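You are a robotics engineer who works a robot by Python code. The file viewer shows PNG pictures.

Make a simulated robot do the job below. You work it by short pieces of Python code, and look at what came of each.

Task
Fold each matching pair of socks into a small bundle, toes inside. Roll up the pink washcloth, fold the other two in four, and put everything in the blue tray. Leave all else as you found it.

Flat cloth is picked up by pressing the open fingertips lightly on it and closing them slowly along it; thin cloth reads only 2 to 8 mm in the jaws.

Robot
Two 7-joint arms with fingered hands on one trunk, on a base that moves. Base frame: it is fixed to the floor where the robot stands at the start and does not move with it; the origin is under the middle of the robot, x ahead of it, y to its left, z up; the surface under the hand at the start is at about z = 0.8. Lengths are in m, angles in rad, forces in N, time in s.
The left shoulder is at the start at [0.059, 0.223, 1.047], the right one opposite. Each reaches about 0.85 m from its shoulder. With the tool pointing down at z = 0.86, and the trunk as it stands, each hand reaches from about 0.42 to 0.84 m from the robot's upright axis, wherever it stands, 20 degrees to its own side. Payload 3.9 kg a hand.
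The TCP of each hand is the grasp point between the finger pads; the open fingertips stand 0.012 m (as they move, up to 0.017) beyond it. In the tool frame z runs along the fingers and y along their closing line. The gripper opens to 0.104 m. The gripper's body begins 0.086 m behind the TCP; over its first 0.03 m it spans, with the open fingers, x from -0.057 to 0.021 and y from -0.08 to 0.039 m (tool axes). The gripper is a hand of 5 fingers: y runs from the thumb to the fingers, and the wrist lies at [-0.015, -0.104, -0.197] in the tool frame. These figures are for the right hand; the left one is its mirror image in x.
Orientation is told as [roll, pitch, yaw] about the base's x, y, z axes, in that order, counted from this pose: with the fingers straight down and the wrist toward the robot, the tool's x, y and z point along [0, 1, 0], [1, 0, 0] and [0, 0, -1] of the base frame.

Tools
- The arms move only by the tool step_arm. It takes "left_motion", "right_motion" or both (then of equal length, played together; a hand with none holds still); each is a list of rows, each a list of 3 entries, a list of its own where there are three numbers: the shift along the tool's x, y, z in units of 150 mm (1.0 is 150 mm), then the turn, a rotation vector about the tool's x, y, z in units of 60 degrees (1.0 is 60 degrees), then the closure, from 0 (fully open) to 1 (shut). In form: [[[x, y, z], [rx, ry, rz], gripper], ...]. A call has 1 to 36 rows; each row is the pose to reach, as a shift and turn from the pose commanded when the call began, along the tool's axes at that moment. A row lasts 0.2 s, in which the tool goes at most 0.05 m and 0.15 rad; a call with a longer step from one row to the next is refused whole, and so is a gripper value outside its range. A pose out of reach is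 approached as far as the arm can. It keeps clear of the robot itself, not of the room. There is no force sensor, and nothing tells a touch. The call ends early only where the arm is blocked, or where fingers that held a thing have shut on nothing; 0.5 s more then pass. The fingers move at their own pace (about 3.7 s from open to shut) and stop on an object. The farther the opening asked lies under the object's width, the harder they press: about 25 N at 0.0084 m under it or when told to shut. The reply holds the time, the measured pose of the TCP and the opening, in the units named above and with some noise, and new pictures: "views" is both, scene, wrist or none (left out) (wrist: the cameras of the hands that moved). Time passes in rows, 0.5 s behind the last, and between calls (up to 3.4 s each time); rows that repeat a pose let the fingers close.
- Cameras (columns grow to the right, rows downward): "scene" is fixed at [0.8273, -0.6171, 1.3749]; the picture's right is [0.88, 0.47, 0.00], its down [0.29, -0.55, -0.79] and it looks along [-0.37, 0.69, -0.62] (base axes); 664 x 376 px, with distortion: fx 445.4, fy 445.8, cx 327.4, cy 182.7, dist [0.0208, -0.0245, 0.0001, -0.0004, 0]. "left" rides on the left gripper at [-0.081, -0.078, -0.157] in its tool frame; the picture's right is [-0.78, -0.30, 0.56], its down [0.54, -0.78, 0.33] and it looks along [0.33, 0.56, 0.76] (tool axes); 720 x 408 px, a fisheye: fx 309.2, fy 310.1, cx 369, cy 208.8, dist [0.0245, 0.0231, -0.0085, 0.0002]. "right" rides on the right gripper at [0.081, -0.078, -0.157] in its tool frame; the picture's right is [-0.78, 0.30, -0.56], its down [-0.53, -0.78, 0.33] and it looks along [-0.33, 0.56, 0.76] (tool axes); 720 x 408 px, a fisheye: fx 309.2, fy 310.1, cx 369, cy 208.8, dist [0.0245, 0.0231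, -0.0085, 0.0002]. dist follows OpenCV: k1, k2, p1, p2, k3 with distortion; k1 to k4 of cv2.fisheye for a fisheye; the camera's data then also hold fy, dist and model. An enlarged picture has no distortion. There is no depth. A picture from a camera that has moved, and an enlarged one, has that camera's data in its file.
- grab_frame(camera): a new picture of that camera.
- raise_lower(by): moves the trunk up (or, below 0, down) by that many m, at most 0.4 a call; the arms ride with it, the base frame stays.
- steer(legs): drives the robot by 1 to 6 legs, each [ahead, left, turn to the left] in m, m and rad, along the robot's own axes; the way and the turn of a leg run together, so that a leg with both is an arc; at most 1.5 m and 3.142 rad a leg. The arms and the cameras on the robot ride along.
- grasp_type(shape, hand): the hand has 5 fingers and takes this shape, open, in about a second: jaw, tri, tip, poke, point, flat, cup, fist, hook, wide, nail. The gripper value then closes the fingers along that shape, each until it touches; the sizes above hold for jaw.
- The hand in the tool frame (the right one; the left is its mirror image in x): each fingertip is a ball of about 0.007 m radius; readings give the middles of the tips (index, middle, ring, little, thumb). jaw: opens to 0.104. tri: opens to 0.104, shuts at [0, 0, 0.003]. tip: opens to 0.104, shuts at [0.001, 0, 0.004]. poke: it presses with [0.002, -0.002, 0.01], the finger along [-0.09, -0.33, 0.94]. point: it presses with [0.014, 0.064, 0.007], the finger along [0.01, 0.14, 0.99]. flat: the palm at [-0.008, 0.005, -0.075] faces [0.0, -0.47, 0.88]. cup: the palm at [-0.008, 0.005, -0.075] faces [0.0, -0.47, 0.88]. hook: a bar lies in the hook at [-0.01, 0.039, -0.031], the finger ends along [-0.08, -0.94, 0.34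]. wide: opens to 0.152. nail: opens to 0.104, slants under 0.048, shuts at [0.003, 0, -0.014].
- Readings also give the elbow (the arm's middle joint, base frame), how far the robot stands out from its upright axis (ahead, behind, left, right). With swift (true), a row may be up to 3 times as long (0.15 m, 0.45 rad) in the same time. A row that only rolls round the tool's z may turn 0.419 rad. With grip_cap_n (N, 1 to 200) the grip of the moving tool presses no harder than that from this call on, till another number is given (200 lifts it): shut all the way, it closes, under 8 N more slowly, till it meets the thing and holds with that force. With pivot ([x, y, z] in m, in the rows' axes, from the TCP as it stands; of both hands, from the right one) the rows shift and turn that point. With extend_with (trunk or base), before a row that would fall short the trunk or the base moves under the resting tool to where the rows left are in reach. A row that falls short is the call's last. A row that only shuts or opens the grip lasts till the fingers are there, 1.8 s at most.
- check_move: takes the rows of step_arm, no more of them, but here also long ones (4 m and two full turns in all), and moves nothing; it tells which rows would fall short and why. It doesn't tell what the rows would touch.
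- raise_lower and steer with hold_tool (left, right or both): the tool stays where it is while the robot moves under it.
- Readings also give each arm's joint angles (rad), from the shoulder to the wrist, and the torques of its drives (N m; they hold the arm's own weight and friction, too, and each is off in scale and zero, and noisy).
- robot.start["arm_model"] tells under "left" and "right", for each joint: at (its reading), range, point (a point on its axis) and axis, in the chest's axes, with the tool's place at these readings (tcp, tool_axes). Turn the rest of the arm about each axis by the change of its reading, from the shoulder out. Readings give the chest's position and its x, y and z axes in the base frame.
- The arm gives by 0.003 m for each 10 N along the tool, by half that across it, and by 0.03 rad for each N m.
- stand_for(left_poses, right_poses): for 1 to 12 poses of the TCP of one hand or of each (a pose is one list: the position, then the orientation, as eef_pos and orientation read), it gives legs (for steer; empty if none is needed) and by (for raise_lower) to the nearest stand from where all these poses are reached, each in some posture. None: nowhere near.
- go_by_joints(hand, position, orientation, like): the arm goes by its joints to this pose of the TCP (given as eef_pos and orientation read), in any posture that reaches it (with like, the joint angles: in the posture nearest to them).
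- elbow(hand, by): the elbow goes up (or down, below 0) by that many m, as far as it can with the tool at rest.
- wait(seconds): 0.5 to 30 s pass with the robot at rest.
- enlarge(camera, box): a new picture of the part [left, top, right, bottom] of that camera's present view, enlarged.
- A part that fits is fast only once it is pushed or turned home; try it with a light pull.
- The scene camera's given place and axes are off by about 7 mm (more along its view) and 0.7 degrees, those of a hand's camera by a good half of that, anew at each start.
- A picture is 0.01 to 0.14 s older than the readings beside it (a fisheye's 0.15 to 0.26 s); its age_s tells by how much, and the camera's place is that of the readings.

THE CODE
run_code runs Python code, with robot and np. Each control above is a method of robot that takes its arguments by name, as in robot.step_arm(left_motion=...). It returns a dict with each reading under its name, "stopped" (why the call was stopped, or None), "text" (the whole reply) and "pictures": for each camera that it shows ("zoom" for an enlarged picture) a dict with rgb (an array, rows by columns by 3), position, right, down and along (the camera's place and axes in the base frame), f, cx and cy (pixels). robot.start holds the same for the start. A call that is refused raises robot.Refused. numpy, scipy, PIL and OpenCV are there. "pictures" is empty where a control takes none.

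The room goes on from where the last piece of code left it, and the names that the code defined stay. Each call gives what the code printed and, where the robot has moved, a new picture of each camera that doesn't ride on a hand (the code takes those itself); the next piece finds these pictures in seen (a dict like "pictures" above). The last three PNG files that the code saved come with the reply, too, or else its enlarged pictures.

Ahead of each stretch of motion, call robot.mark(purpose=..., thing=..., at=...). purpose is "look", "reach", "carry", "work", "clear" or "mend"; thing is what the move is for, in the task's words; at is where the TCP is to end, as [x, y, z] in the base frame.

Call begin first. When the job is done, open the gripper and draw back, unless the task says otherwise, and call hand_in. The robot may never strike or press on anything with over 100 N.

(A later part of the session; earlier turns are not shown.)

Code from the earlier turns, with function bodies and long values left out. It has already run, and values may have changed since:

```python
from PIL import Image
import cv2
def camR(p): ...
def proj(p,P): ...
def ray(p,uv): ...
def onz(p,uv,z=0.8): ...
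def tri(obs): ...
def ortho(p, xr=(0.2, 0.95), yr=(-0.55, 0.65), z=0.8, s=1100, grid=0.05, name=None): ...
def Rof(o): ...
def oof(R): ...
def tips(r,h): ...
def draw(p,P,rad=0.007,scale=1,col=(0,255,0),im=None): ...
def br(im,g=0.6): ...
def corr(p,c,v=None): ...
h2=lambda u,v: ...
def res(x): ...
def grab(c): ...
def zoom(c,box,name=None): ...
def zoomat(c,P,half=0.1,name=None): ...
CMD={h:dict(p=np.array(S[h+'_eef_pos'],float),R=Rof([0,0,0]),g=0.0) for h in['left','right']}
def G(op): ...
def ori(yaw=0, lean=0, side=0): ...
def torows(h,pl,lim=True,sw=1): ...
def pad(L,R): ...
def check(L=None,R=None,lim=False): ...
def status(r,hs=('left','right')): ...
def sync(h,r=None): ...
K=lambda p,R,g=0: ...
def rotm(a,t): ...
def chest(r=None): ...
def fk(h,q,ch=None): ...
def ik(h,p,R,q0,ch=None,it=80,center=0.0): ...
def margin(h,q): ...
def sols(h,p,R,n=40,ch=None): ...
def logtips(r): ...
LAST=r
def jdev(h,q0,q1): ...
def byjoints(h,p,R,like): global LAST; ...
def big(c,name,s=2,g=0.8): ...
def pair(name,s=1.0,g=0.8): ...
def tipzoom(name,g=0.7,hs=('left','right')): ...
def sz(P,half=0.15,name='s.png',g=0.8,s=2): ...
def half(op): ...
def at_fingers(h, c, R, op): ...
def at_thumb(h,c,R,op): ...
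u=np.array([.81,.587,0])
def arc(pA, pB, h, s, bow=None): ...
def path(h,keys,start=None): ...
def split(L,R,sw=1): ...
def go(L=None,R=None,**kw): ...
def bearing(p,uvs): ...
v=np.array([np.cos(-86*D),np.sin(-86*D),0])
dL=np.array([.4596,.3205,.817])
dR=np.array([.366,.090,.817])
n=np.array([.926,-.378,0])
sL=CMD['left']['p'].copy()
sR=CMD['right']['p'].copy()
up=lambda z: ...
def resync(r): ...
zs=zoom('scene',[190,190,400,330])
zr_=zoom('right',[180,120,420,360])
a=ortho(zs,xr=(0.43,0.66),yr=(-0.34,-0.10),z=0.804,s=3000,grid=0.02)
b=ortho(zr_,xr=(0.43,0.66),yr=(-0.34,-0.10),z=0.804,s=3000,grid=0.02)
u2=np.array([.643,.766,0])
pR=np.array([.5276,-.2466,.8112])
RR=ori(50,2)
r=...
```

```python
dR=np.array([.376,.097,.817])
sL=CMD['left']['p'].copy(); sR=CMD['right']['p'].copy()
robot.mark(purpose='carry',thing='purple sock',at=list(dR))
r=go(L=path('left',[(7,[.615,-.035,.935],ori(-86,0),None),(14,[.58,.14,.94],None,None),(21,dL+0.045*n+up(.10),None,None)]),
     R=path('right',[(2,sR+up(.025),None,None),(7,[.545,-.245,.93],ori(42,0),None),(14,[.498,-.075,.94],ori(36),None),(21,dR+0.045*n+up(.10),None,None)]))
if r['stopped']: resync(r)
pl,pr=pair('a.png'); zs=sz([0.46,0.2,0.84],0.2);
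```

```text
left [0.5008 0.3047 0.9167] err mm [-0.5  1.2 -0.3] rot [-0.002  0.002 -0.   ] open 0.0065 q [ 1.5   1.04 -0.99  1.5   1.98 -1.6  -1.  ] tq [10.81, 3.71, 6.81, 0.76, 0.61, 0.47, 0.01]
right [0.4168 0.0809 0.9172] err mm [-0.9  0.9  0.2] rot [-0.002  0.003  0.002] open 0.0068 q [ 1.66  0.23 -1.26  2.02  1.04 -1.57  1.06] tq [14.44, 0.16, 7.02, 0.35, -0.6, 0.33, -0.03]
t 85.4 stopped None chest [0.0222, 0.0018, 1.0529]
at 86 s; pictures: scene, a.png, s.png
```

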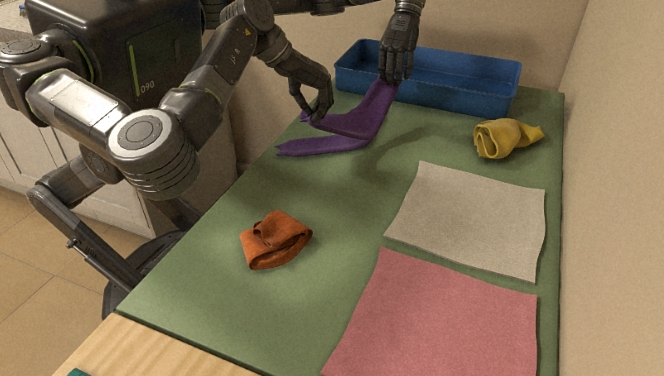

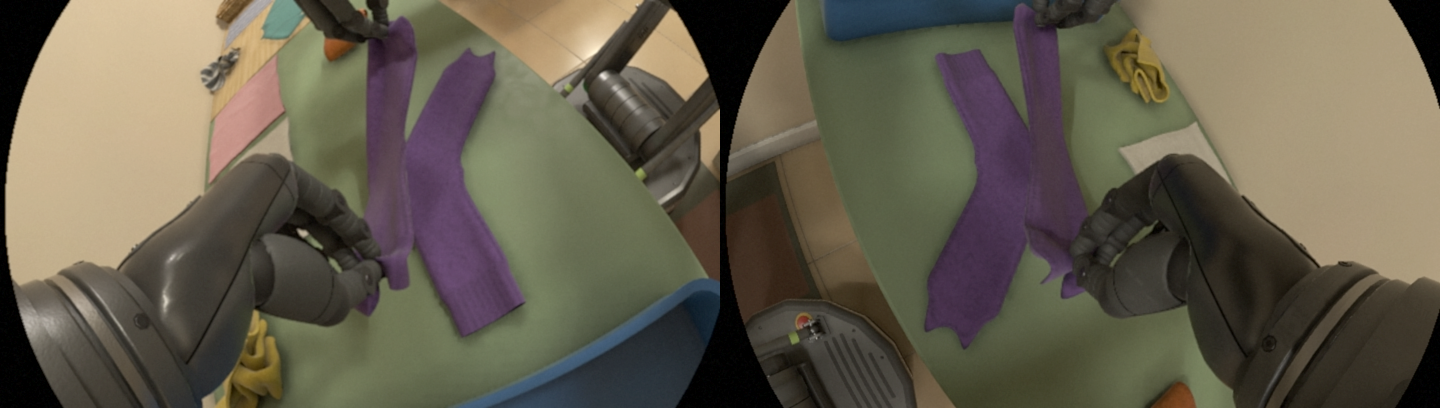

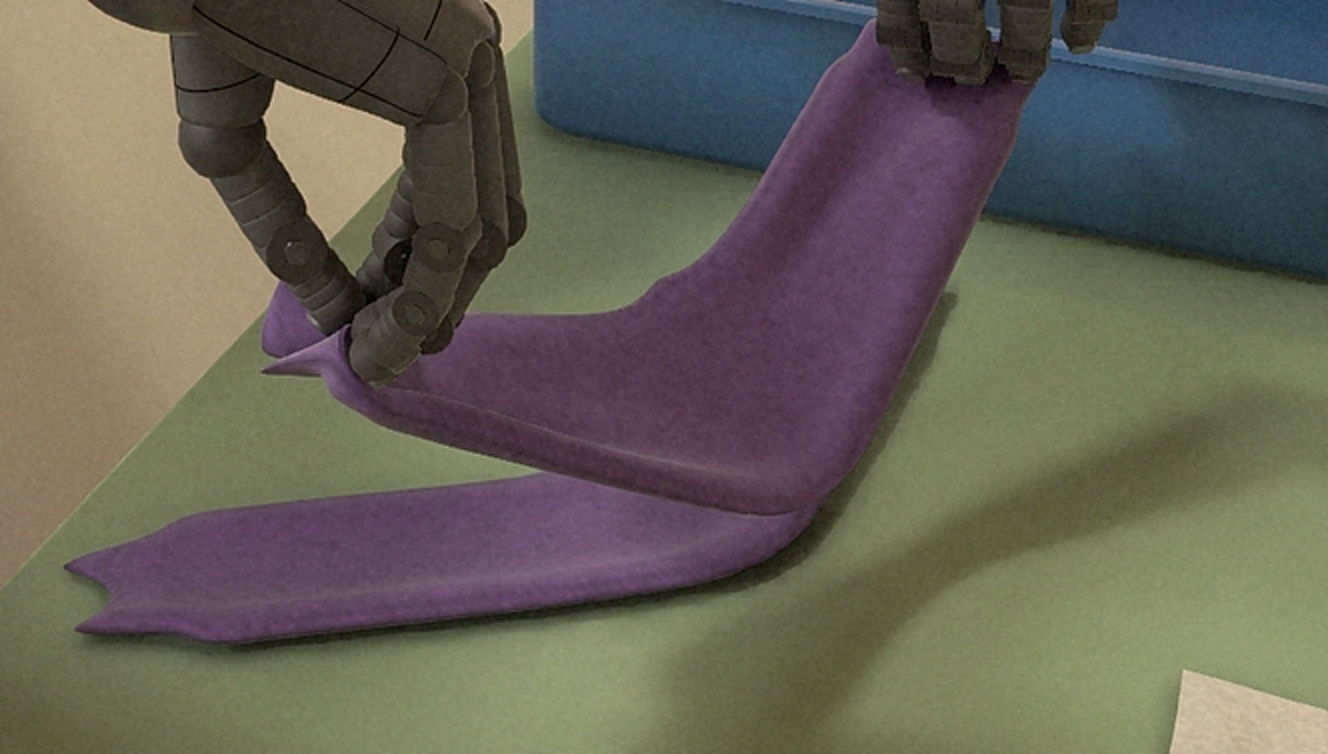

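```python
prof=[(3,.033,.075),(5,.016,.053),(7,.004,.030),(10,0,.002)]
r=go(L=path('left',[(t,dL+a*n+up(z),None,None) for t,a,z in prof]),R=path('right',[(t,dR+a*n+up(z),None,None) for t,a,z in prof]))
if r['stopped']: resync(r)
pl,pr=pair('a.png'); zs=sz([0.44,0.2,0.82],0.2);
```

```text
left [0.4592 0.3209 0.8187] err mm [-0.4  0.4 -0.3] rot [-0.002  0.002 -0.   ] open 0.0065 q [ 1.23  1.21 -1.    1.67  1.98 -1.38 -1.13] tq [8.99, 6.84, 6.97, 0.84, 0.66, 0.33, 0.03]
right [0.3755 0.0979 0.8183] err mm [-0.5  0.9 -0.7] rot [-0.002  0.003  0.002] open 0.0068 q [ 1.5   0.19 -1.47  2.12  0.78 -1.53  1.23] tq [13.35, -1.34, 6.62, 1.35, -0.67, 0.26, -0.02]
t 88.0 stopped None chest [0.0222, 0.002, 1.0519]
at 88 s; pictures: scene, a.png, s.png
```

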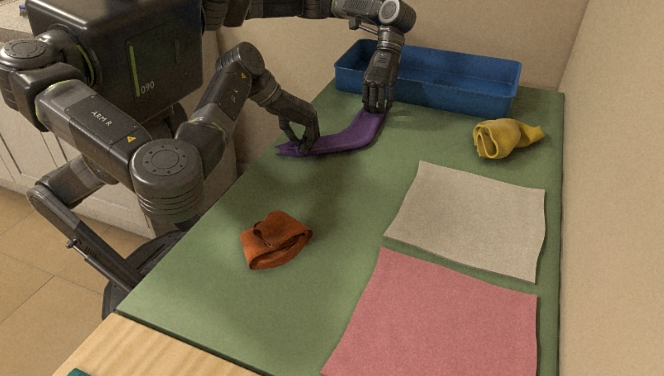

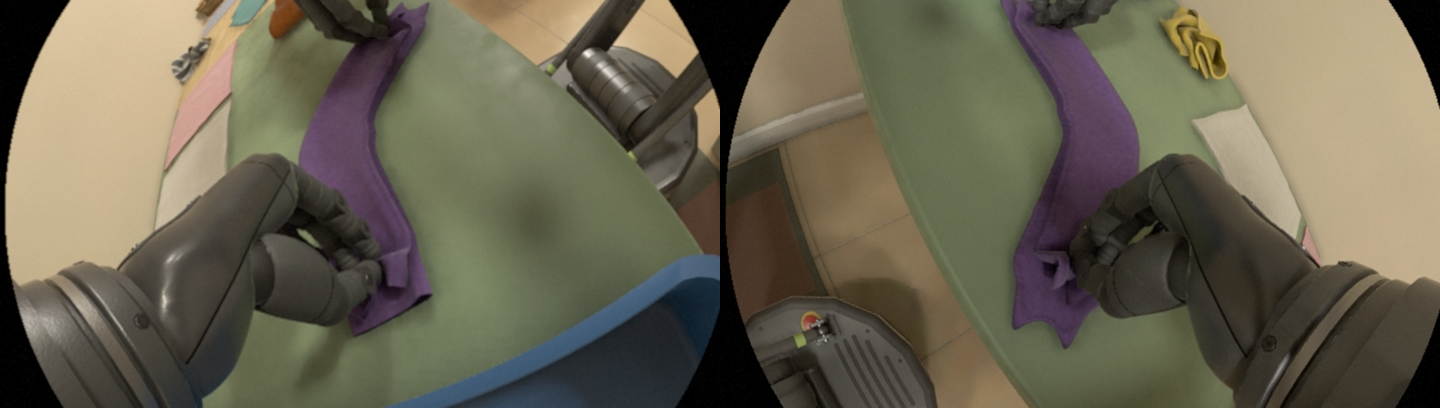

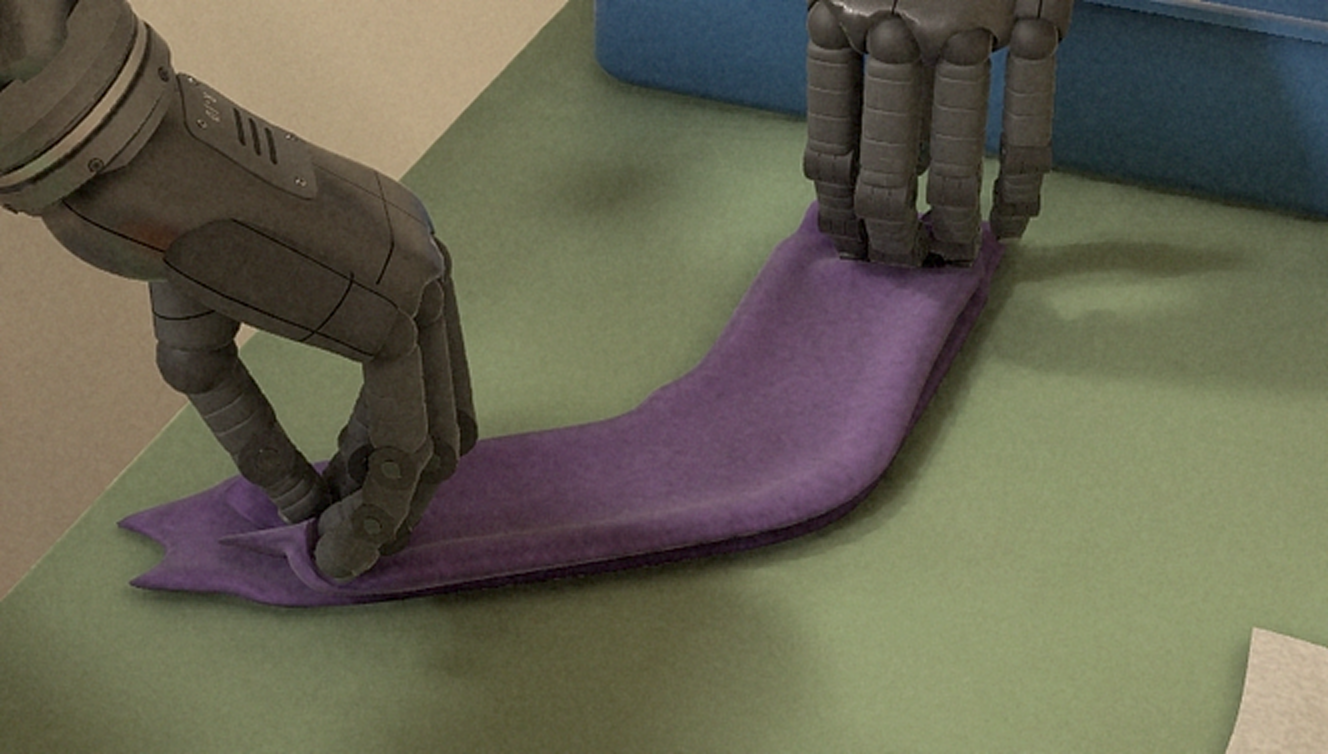

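```python
Lp=[K([.46,.37,.91],ori(-86))]
for e in [ori(65,-40),ori(60,-25),ori(55,-10)]:
    check(R=[K([.37,.09,.813],ori(36,5)),K([.42,.155,.885],ori(48,-10)),K([.453,.232,.83],e)],L=Lp*3)
check(L=[K([.46,.325,.813],ori(-86,5)),K([.455,.26,.88],ori(-97,-17)),K([.445,.192,.842],ori(-110,-40))],R=[K([.42,-.1,.9],ori(30))]*3);
```

```text
right hand would fall short: row 3 (row 3: joint 2 at its end (1 is at the shoulder); short by 0.033 m and 0.192 rad; no clear posture reaches the last pose from here; it does with the base 0.071 m ahead and 0.071 to the left; it does with the tool turned by [0.454, 0.105, -0.244] rad about the base axes; with extend_with the robot looks for a place from which the rows are in reach)
left fingertips at the last pose, as now bent (base frame): [[0.455, 0.361, 0.906], [0.471, 0.364, 0.906], [0.487, 0.367, 0.909], [0.503, 0.367, 0.922], [0.458, 0.374, 0.909]]
right fingertips at the last pose, as now bent (base frame): [[0.449, 0.239, 0.822], [0.465, 0.232, 0.822], [0.48, 0.225, 0.826], [0.498, 0.227, 0.834], [0.452, 0.232, 0.83]]
right hand would fall short: row 3 (row 3: joint 2 at its end (1 is at the shoulder); short by 0.004 m and 0.017 rad; no clear posture reaches the last pose from here; it does with the base 0.1 m ahead and 0.0 to the left; it does with the tool turned by [0.244, 0.052, -0.07] rad about the base axes; with extend_with the robot looks for a place from which the rows are in reach)
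left fingertips at the last pose, as now bent (base frame): [[0.455, 0.361, 0.906], [0.471, 0.364, 0.906], [0.487, 0.367, 0.909], [0.503, 0.367, 0.922], [0.458, 0.374, 0.909]]
right fingertips at the last pose, as now bent (base frame): [[0.451, 0.241, 0.824], [0.465, 0.232, 0.824], [0.48, 0.223, 0.827], [0.496, 0.222, 0.837], [0.451, 0.232, 0.83]]
every row is in reach
left fingertips at the last pose, as now bent (base frame): [[0.455, 0.361, 0.906], [0.471, 0.364, 0.906], [0.487, 0.367, 0.909], [0.503, 0.367, 0.922], [0.458, 0.374, 0.909]]
right fingertips at the last pose, as now bent (base frame): [[0.452, 0.242, 0.825], [0.466, 0.232, 0.825], [0.479, 0.221, 0.829], [0.494, 0.216, 0.84], [0.451, 0.232, 0.83]]
every row is in reach
left fingertips at the last pose, as now bent (base frame): [[0.438, 0.189, 0.833], [0.454, 0.185, 0.835], [0.469, 0.18, 0.838], [0.48, 0.165, 0.847], [0.445, 0.196, 0.844]]
right fingertips at the last pose, as now bent (base frame): [[0.424, -0.09, 0.897], [0.432, -0.105, 0.897], [0.439, -0.121, 0.9], [0.448, -0.133, 0.912], [0.419, -0.099, 0.9]]
at 88 s; pictures: scene
```

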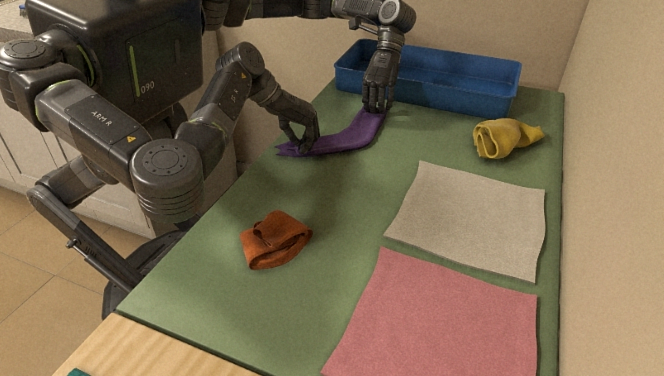

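```python
zr_=zoom('right',[230,180,430,400]); ortho(zr_,xr=(0.30,0.43),yr=(0.02,0.16),z=0.804,s=4000,grid=0.02,name='b.png')
cF=np.array([.3835,.1025,0]); RR=ori(36,6)
pR=cF-half(0.034)*u; pR[2]=0.8113
robot.mark(purpose='reach',thing='purple socks',at=list(pR))
r=go(L=path('left',[(1,dL-up(.001),None,G(0.006)),(7,dL-0.012*v-up(.001),None,G(0.032)),(8,None,None,None),(12,[.46,.345,.885],None,None),(14,[.46,.36,.90],None,None)]),
     R=path('right',[(1,None,None,G(0.006)),(9,pR+up(.005),RR,G(0.034)),(10,pR+up(.004),None,None),(12,pR,None,None),(14,None,None,None)]))
tipzoom('a.png'); print(tips(r,'right').round(4))
```

```text
left [0.459  0.3608 0.9   ] err mm [-1.   0.8  0. ] rot [-0.002 -0.    -0.   ] open 0.0306 q [ 1.39  1.23 -0.94  1.56  2.05 -1.6  -1.12] tq [9.59, 4.57, 6.91, 0.8, 0.64, 0.23, 0.13]
right [0.3636 0.0891 0.8156] err mm [-0.3  0.8  4.3] rot [-0.004  0.003  0.001] open 0.0333 q [ 1.47  0.24 -1.52  2.23  0.63 -1.53  1.3 ] tq [10.65, 0.09, 3.21, 0.88, 0.1, 0.01, -0.11]
t 91.3 stopped None chest [0.0209, 0.0017, 1.053]
[[0.3802 0.1082 0.8141]
 [0.3897 0.095  0.8146]
 [0.3992 0.0805 0.8179]
 [0.4084 0.0703 0.8298]
 [0.3442 0.0752 0.8103]]
at 91 s; pictures: scene, b.png, a.png
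```

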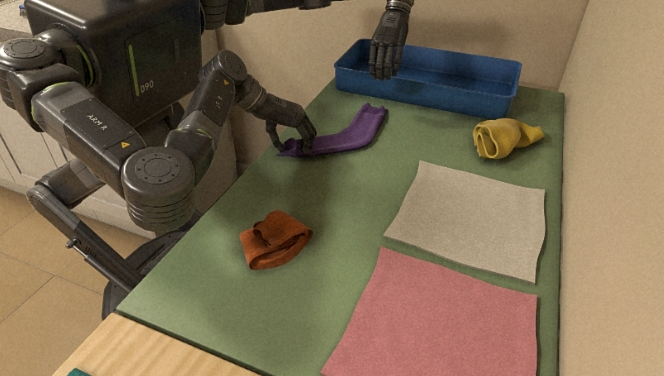

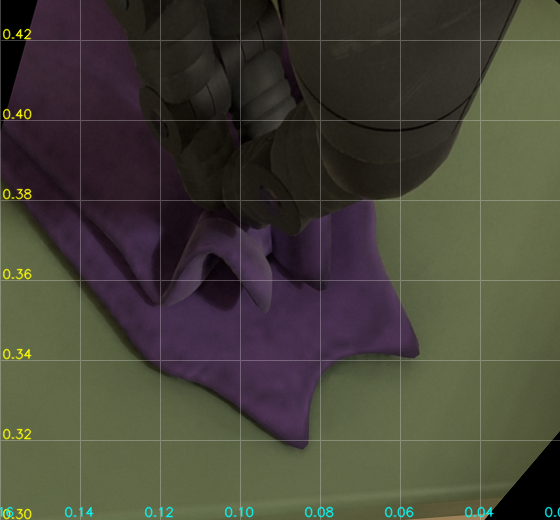

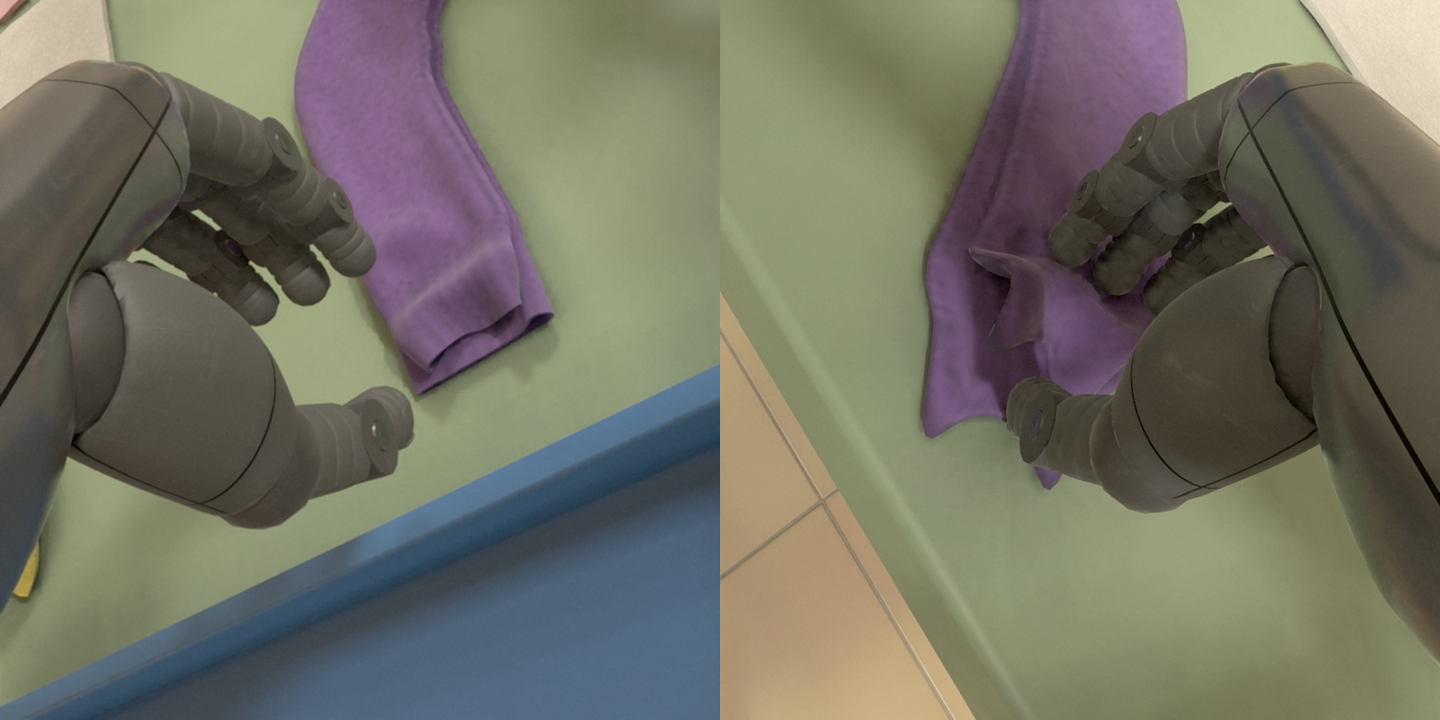

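```python
r=go(R=path('right',[(9,pR+0.011*u-up(.0003),None,0.99),(11,None,None,1.0)]),grip_cap_n=12)
tipzoom('a0.png',hs=('right',))
pA=CMD['right']['p'].copy(); pB=np.array([.452,.224,.833])
keys=[(i,arc(pA,pB,0.060,i/16,bow=[0.008,-0.007,0]),ori(36+24*i/16,6-23*i/16),None) for i in range(1,17)]
FULL=path('right',keys)
robot.mark(purpose='work',thing='purple socks',at=list(pB))
r=go(L=path('left',[(8,[.46,.385,.915],None,None)]),R=FULL[:8])
if r['stopped']: resync(r)
tipzoom('a.png'); zs=sz([0.42,0.18,0.84],0.15);
```

```text
right [0.3721 0.0954 0.8131] err mm [-0.7  0.6  2.1] rot [-0.001 -0.002  0.001] open 0.0087 q [ 1.47  0.23 -1.52  2.2   0.62 -1.51  1.29] tq [11.86, -0.23, 4.76, 0.98, -0.31, 0.03, -0.08]
t 94.7 stopped None chest [0.021, 0.0019, 1.0529]
left [0.4591 0.3857 0.9143] err mm [-0.9  0.7 -0.7] rot [-0.002 -0.    -0.   ] open 0.0306 q [ 1.42  1.24 -0.92  1.5   2.05 -1.67 -1.16] tq [9.31, 4.95, 6.41, 0.57, 0.69, 0.36, 0.05]
right [0.42   0.1531 0.8818] err mm [-0.4  0.7 -0.2] rot [-0.001 -0.004  0.002] open 0.0085 q [ 1.65  0.04 -1.35  1.75  1.11 -1.43  0.83] tq [15.34, -0.49, 7.76, 1.05, -0.54, 0.55, -0.03]
t 96.8 stopped None chest [0.0219, 0.0027, 1.053]
at 97 s; pictures: scene, a0.png, a.png, s.png
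```

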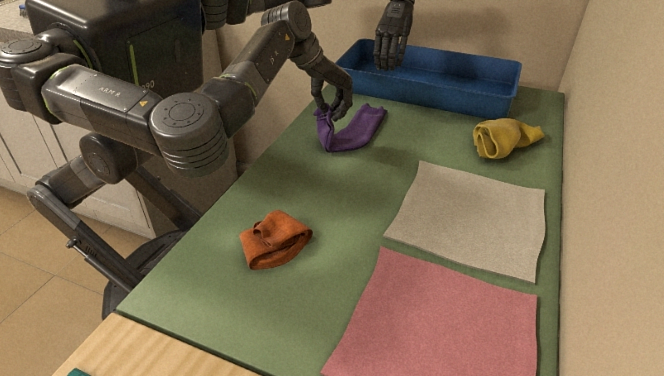

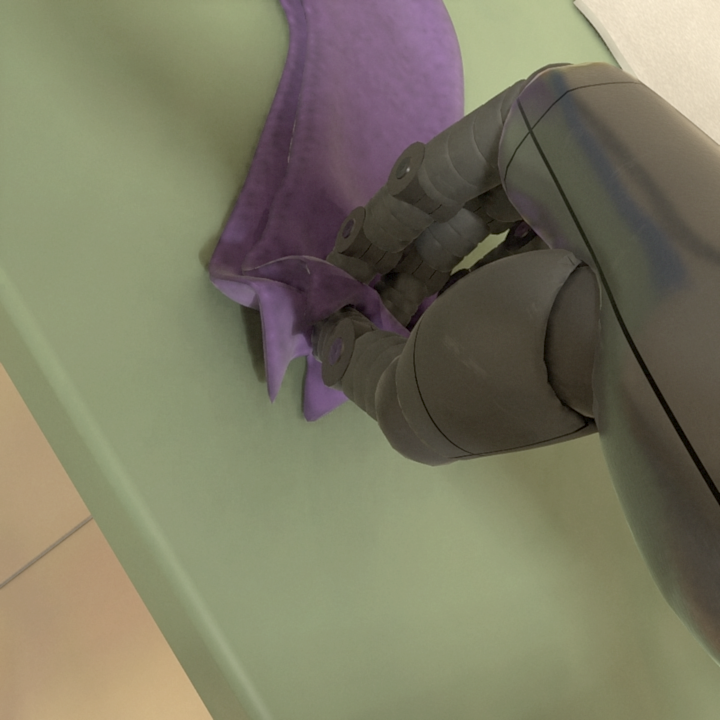

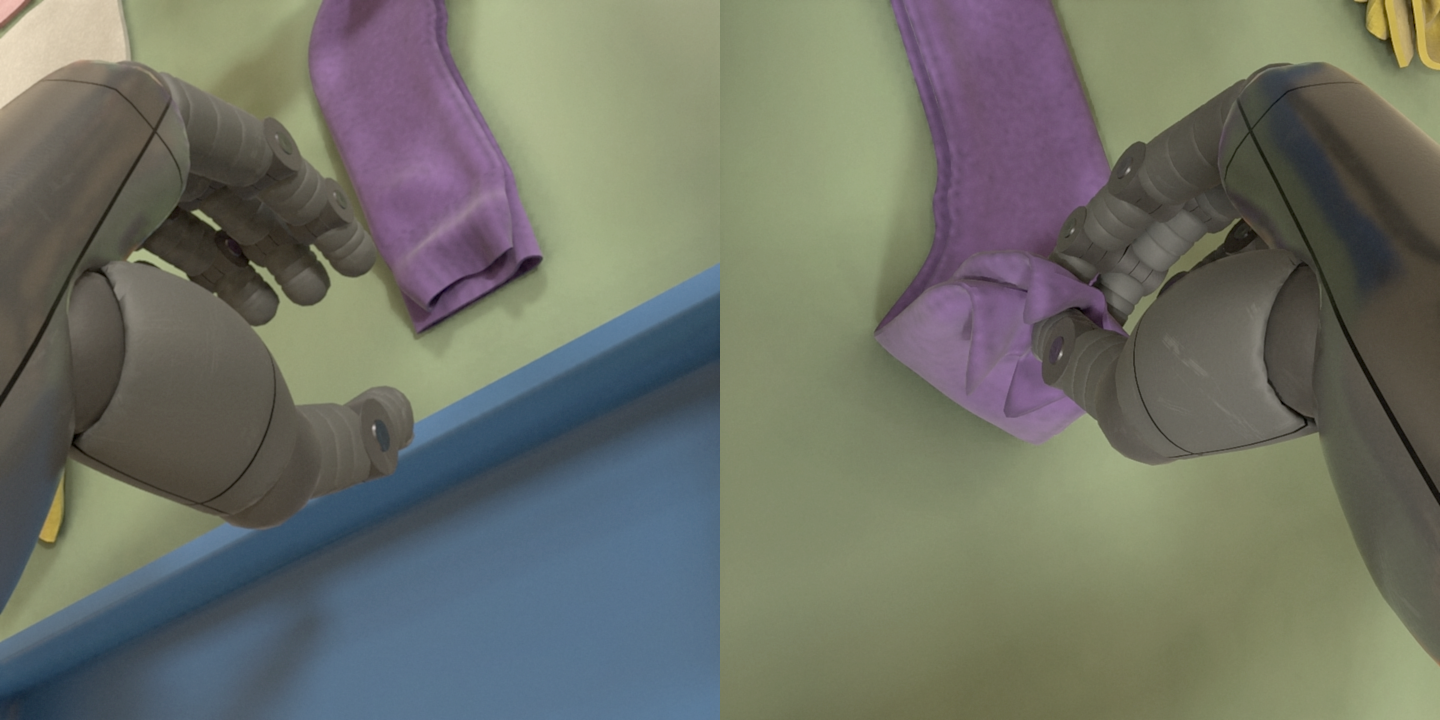

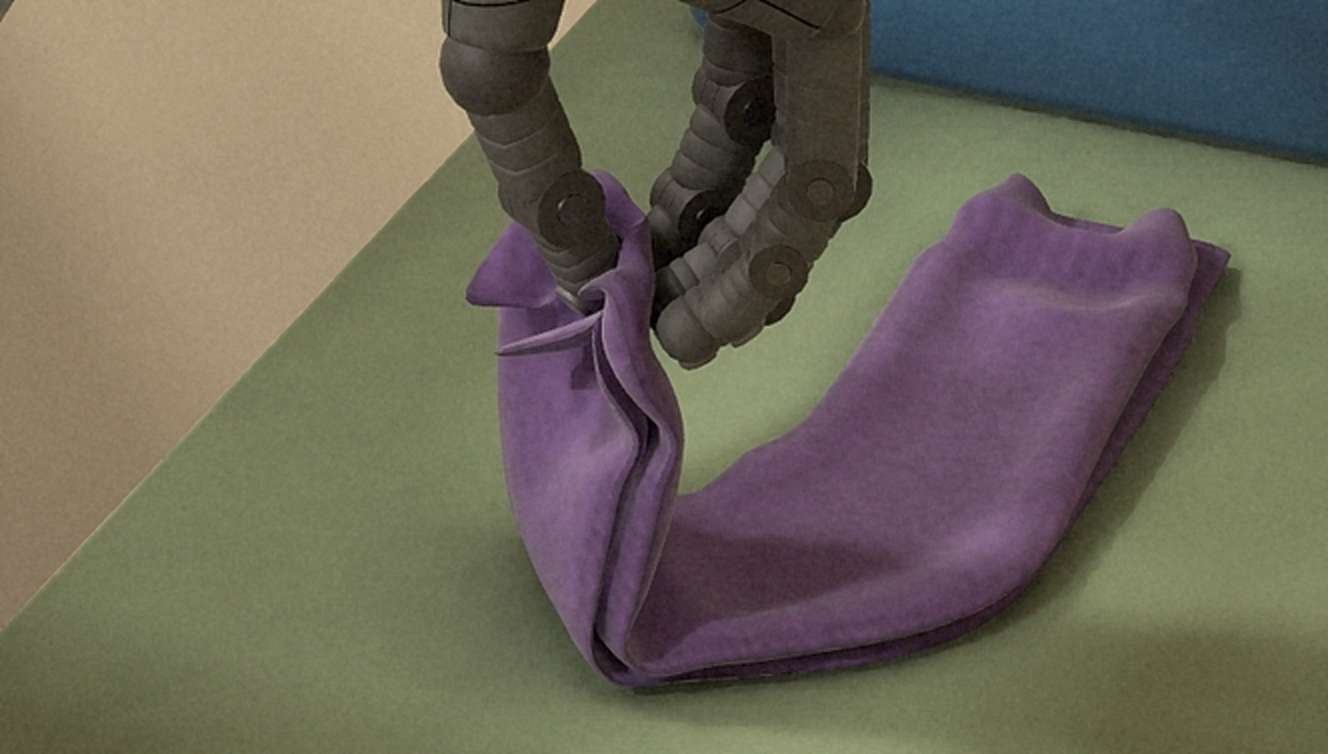

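```python
r=go(R=FULL[8:]+path('right',[(1,[.452,.224,.826],None,None)],start=dict(p=FULL[-1][0],R=FULL[-1][1],g=1.0)))
if r['stopped']: resync(r)
robot.mark(purpose='clear',thing='purple socks',at=[.47,-.06,.93])
r=go(R=path('right',[(5,[.456,.233,.830],ori(60,-8),G(0.024)),(8,[.459,.241,.86],ori(58,0),G(0.03)),(11,[.46,.20,.905],ori(52,0),None),(18,[.47,-.04,.93],ori(30,0),None)]))
if r['stopped']: resync(r)
tipzoom('a.png'); zs=sz([0.45,0.24,0.83],0.15);
zl_=zoom('left',[280,60,520,330]); ortho(zl_,xr=(0.36,0.55),yr=(0.12,0.38),z=0.808,s=3600,grid=0.02,name='b.png');
```

```text
right [0.4521 0.2247 0.8255] err mm [ 0.1  0.7 -0.5] rot [-0.001 -0.005 -0.001] open 0.0085 q [ 1.73 -0.27 -1.55  1.13  1.42 -1.26  0.37] tq [15.49, -0.34, 6.82, 0.34, -0.06, 0.32, -0.07]
t 99.1 stopped None chest [0.0224, 0.0031, 1.052]
right [ 0.4699 -0.0386  0.9297] err mm [-0.1  1.4 -0.3] rot [-0.     0.004  0.005] open 0.0303 q [ 1.87  0.63 -1.44  2.07  1.24 -1.32  0.96] tq [14.83, -0.48, 6.91, -1.1, -0.48, 0.35, -0.07]
t 103.1 stopped None chest [0.0219, 0.0013, 1.0525]
at 103 s; pictures: scene, a.png, s.png, b.png
```

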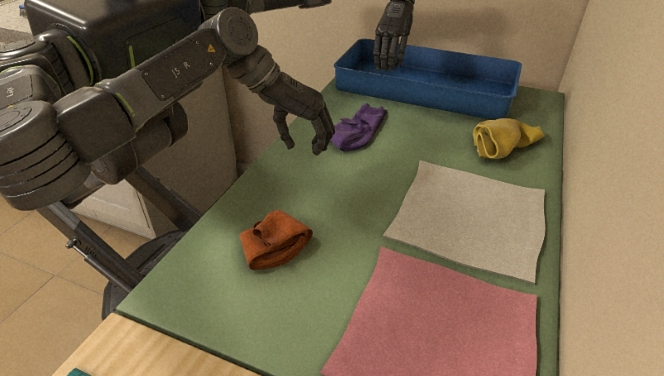

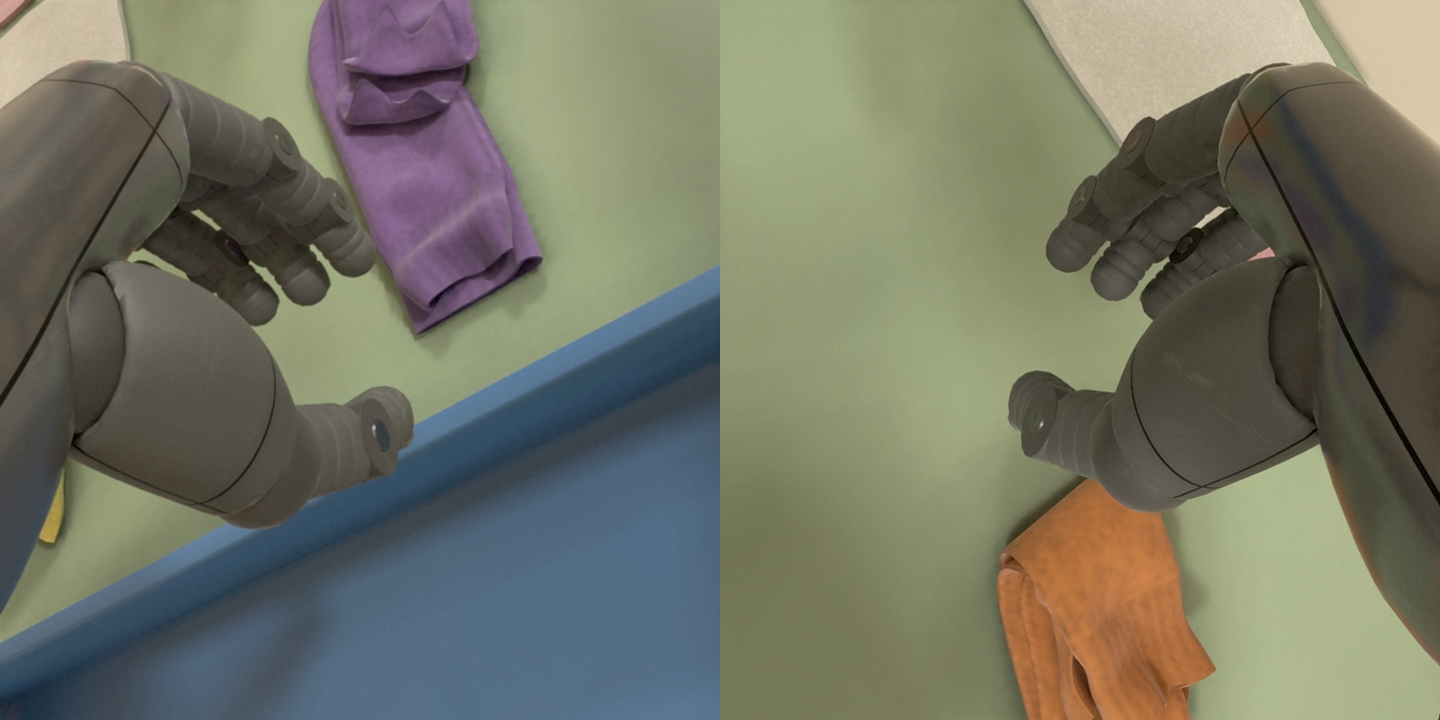

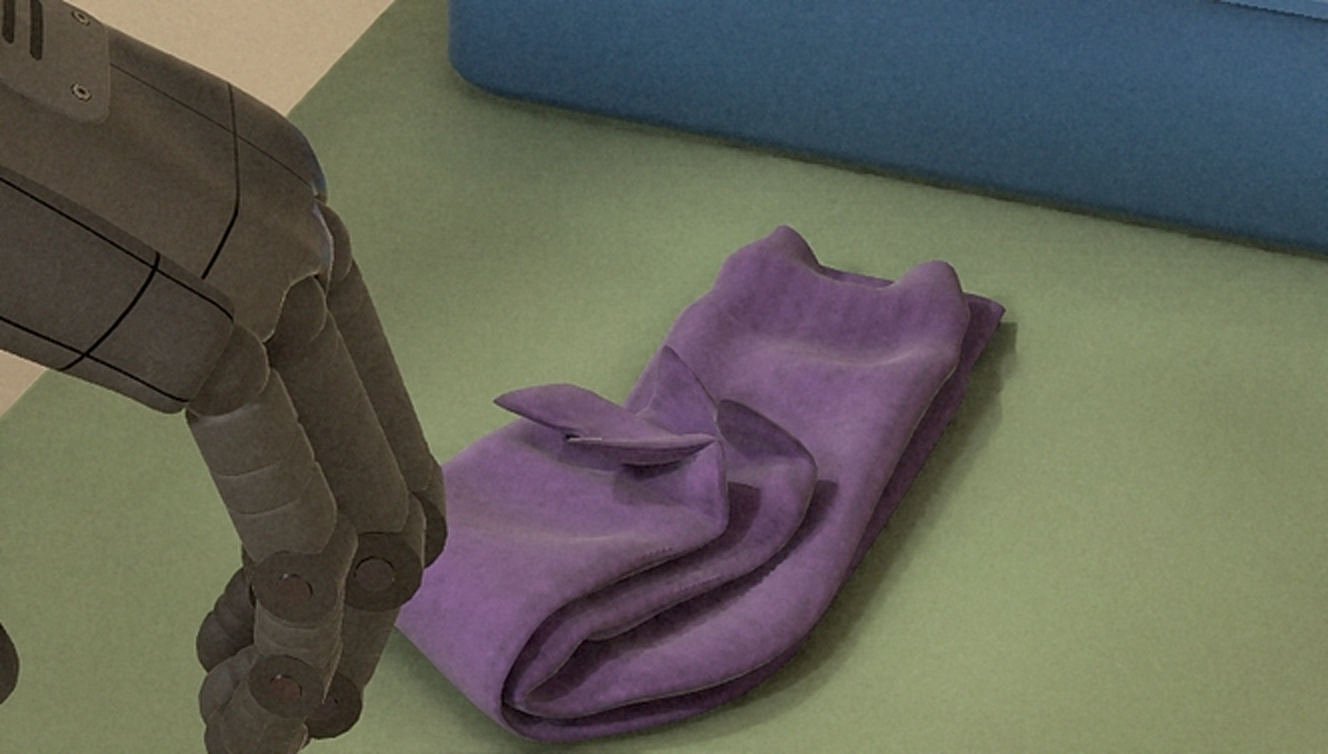

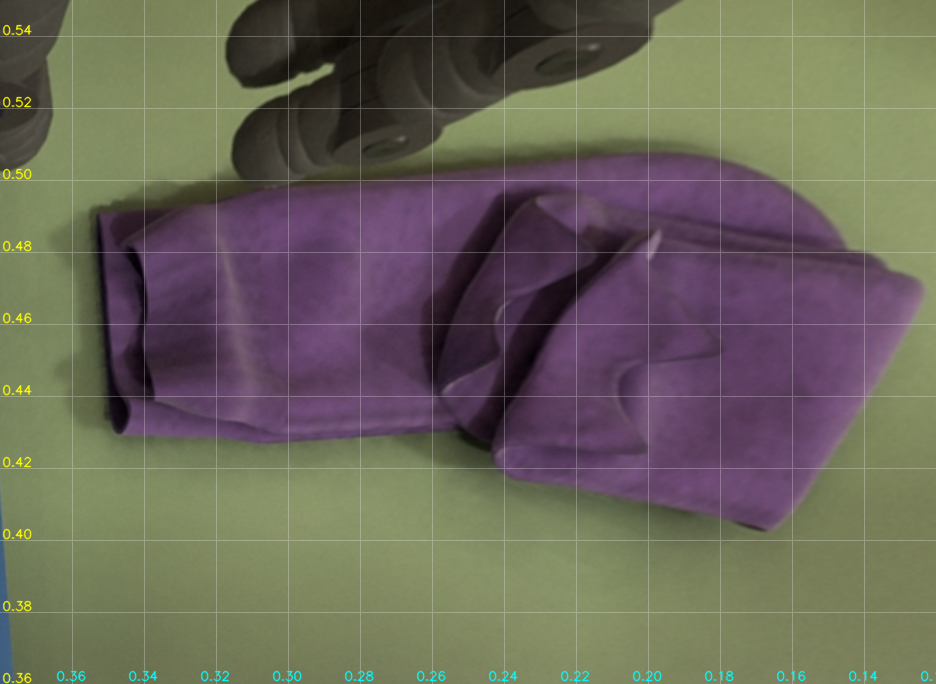

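```python
zl2=zoomat('left',[.45,.22,.83],0.07); Image.fromarray(cv2.resize(br(zl2['rgb'],0.6),None,fx=1.5,fy=1.5,interpolation=cv2.INTER_CUBIC)).save('a.png')
zr2=grab('right'); print(proj(zr2,[.45,.22,.83]))
zr2=zoomat('right',[.45,.22,.83],0.08); Image.fromarray(cv2.resize(br(zr2['rgb'],0.6),None,fx=1.5,fy=1.5,interpolation=cv2.INTER_CUBIC)).save('b.png')
```

```text
[170.08628236  66.31382915]
at 103 s; pictures: a.png, b.png
```

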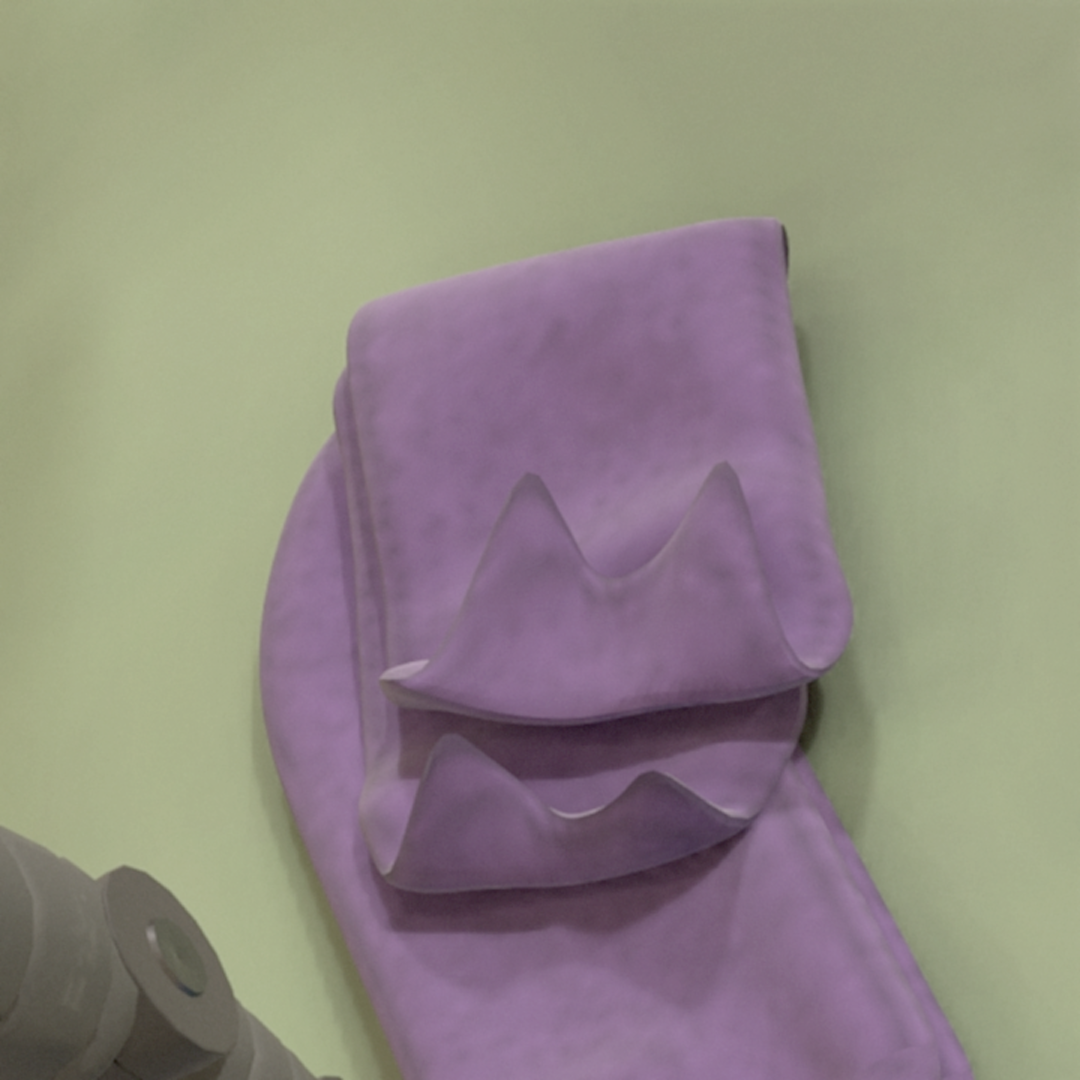

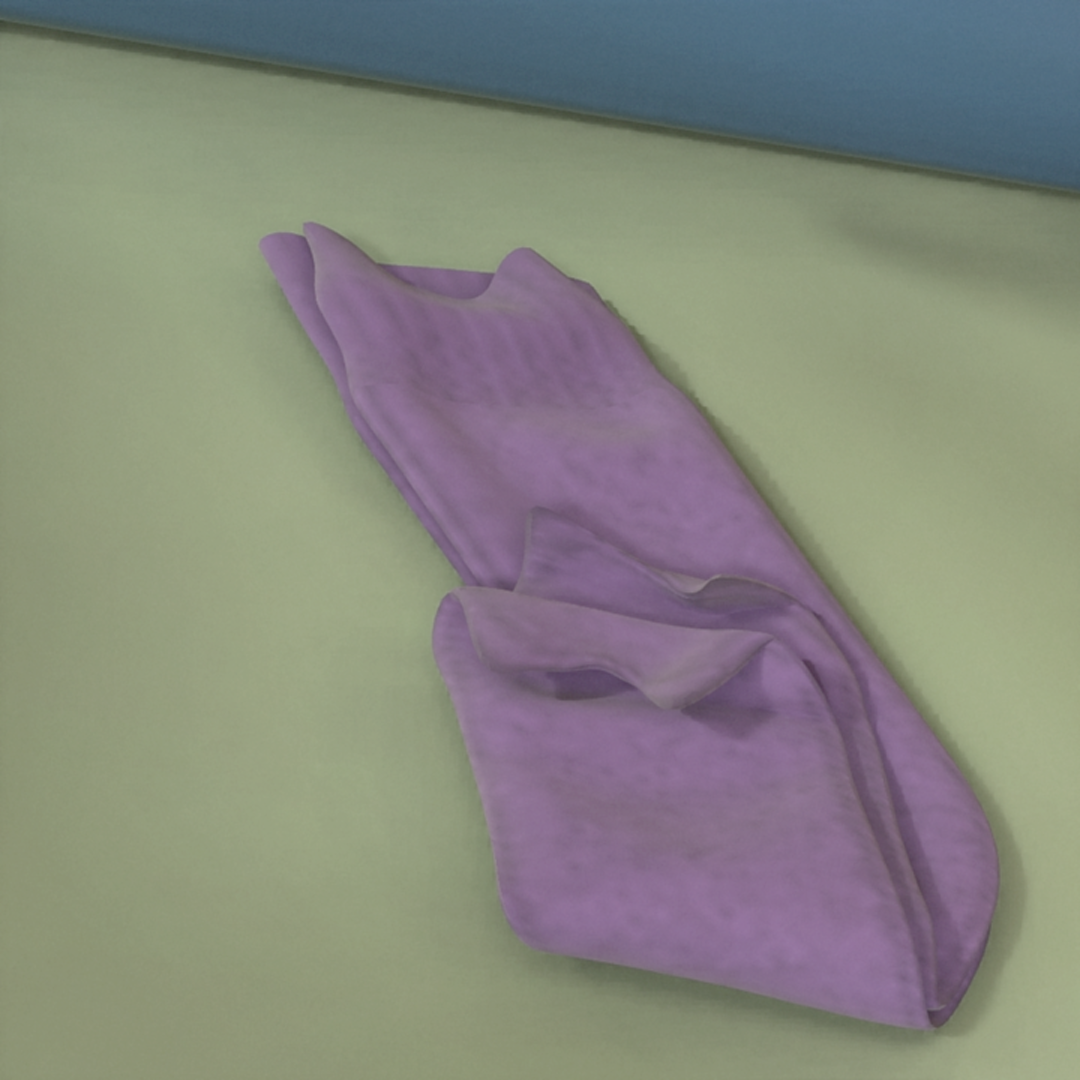

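```python
f15=lambda u,v:(np.array([u,v])+0.5)/1.5-0.5
for nme,a,b,c in [('spike far',(530,474),(665,709),(565,440)),('spike near',(724,462),(492,668),(495,402)),('hinge far',(381,680),(772,637),(712,440))]:
    X,e=tri([(zl2,f15(*a)),(zr2,f15(*b)),(zs,h2(*c))]); print(nme,X.round(4),np.round(e,4))
print(onz(zl2,[f15(600,400)],0.825),onz(zr2,[f15(680,790)],0.825))
```

```text
spike far [0.4421 0.2051 0.8318] [0.0027 0.0018 0.001 ]
spike near [0.4181 0.2197 0.8275] [0.0025 0.0014 0.0012]
hinge far [0.4712 0.2218 0.8316] [0.0042 0.0023 0.0023]
[[0.43351018 0.19367424 0.825     ]] [[0.43614854 0.19037314 0.825     ]]
at 103 s; pictures: none, as the robot has not moved
```

```python
w=np.array([.47,.88,0]); RB=ori(-118,-15); op=0.0306
c0=np.array([.420,.190,.829])
robot.mark(purpose='work',thing='purple socks',at=list(at_fingers('left',c0+0.075*w,RB,op)))
r=go(L=path('left',[(7,at_fingers('left',c0+0.005*w+up(.04),RB,op),RB,None),(10,at_fingers('left',c0,RB,op),None,None),(17,at_fingers('left',c0+0.07*w-up(.002),RB,op),None,None),(21,[.46,.322,.855],ori(-88,3),G(0.034))]))
if r['stopped']: resync(r)
tipzoom('a.png',hs=('left',)); zs=sz([0.45,0.24,0.83],0.15);
zl_=zoom('left',[280,60,520,330]); ortho(zl_,xr=(0.36,0.55),yr=(0.12,0.38),z=0.808,s=3600,grid=0.02,name='b.png');
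```

```text
left [0.4598 0.3223 0.8548] err mm [-0.2  0.3 -0.2] rot [-0.001 -0.004  0.002] open 0.032 q [ 1.29  1.21 -0.97  1.63  2.06 -1.45 -1.16] tq [8.83, 5.71, 6.69, 0.46, 0.7, 0.29, 0.04]
t 108.2 stopped None chest [0.0221, 0.0011, 1.0525]
at 108 s; pictures: scene, a.png, s.png, b.png
```

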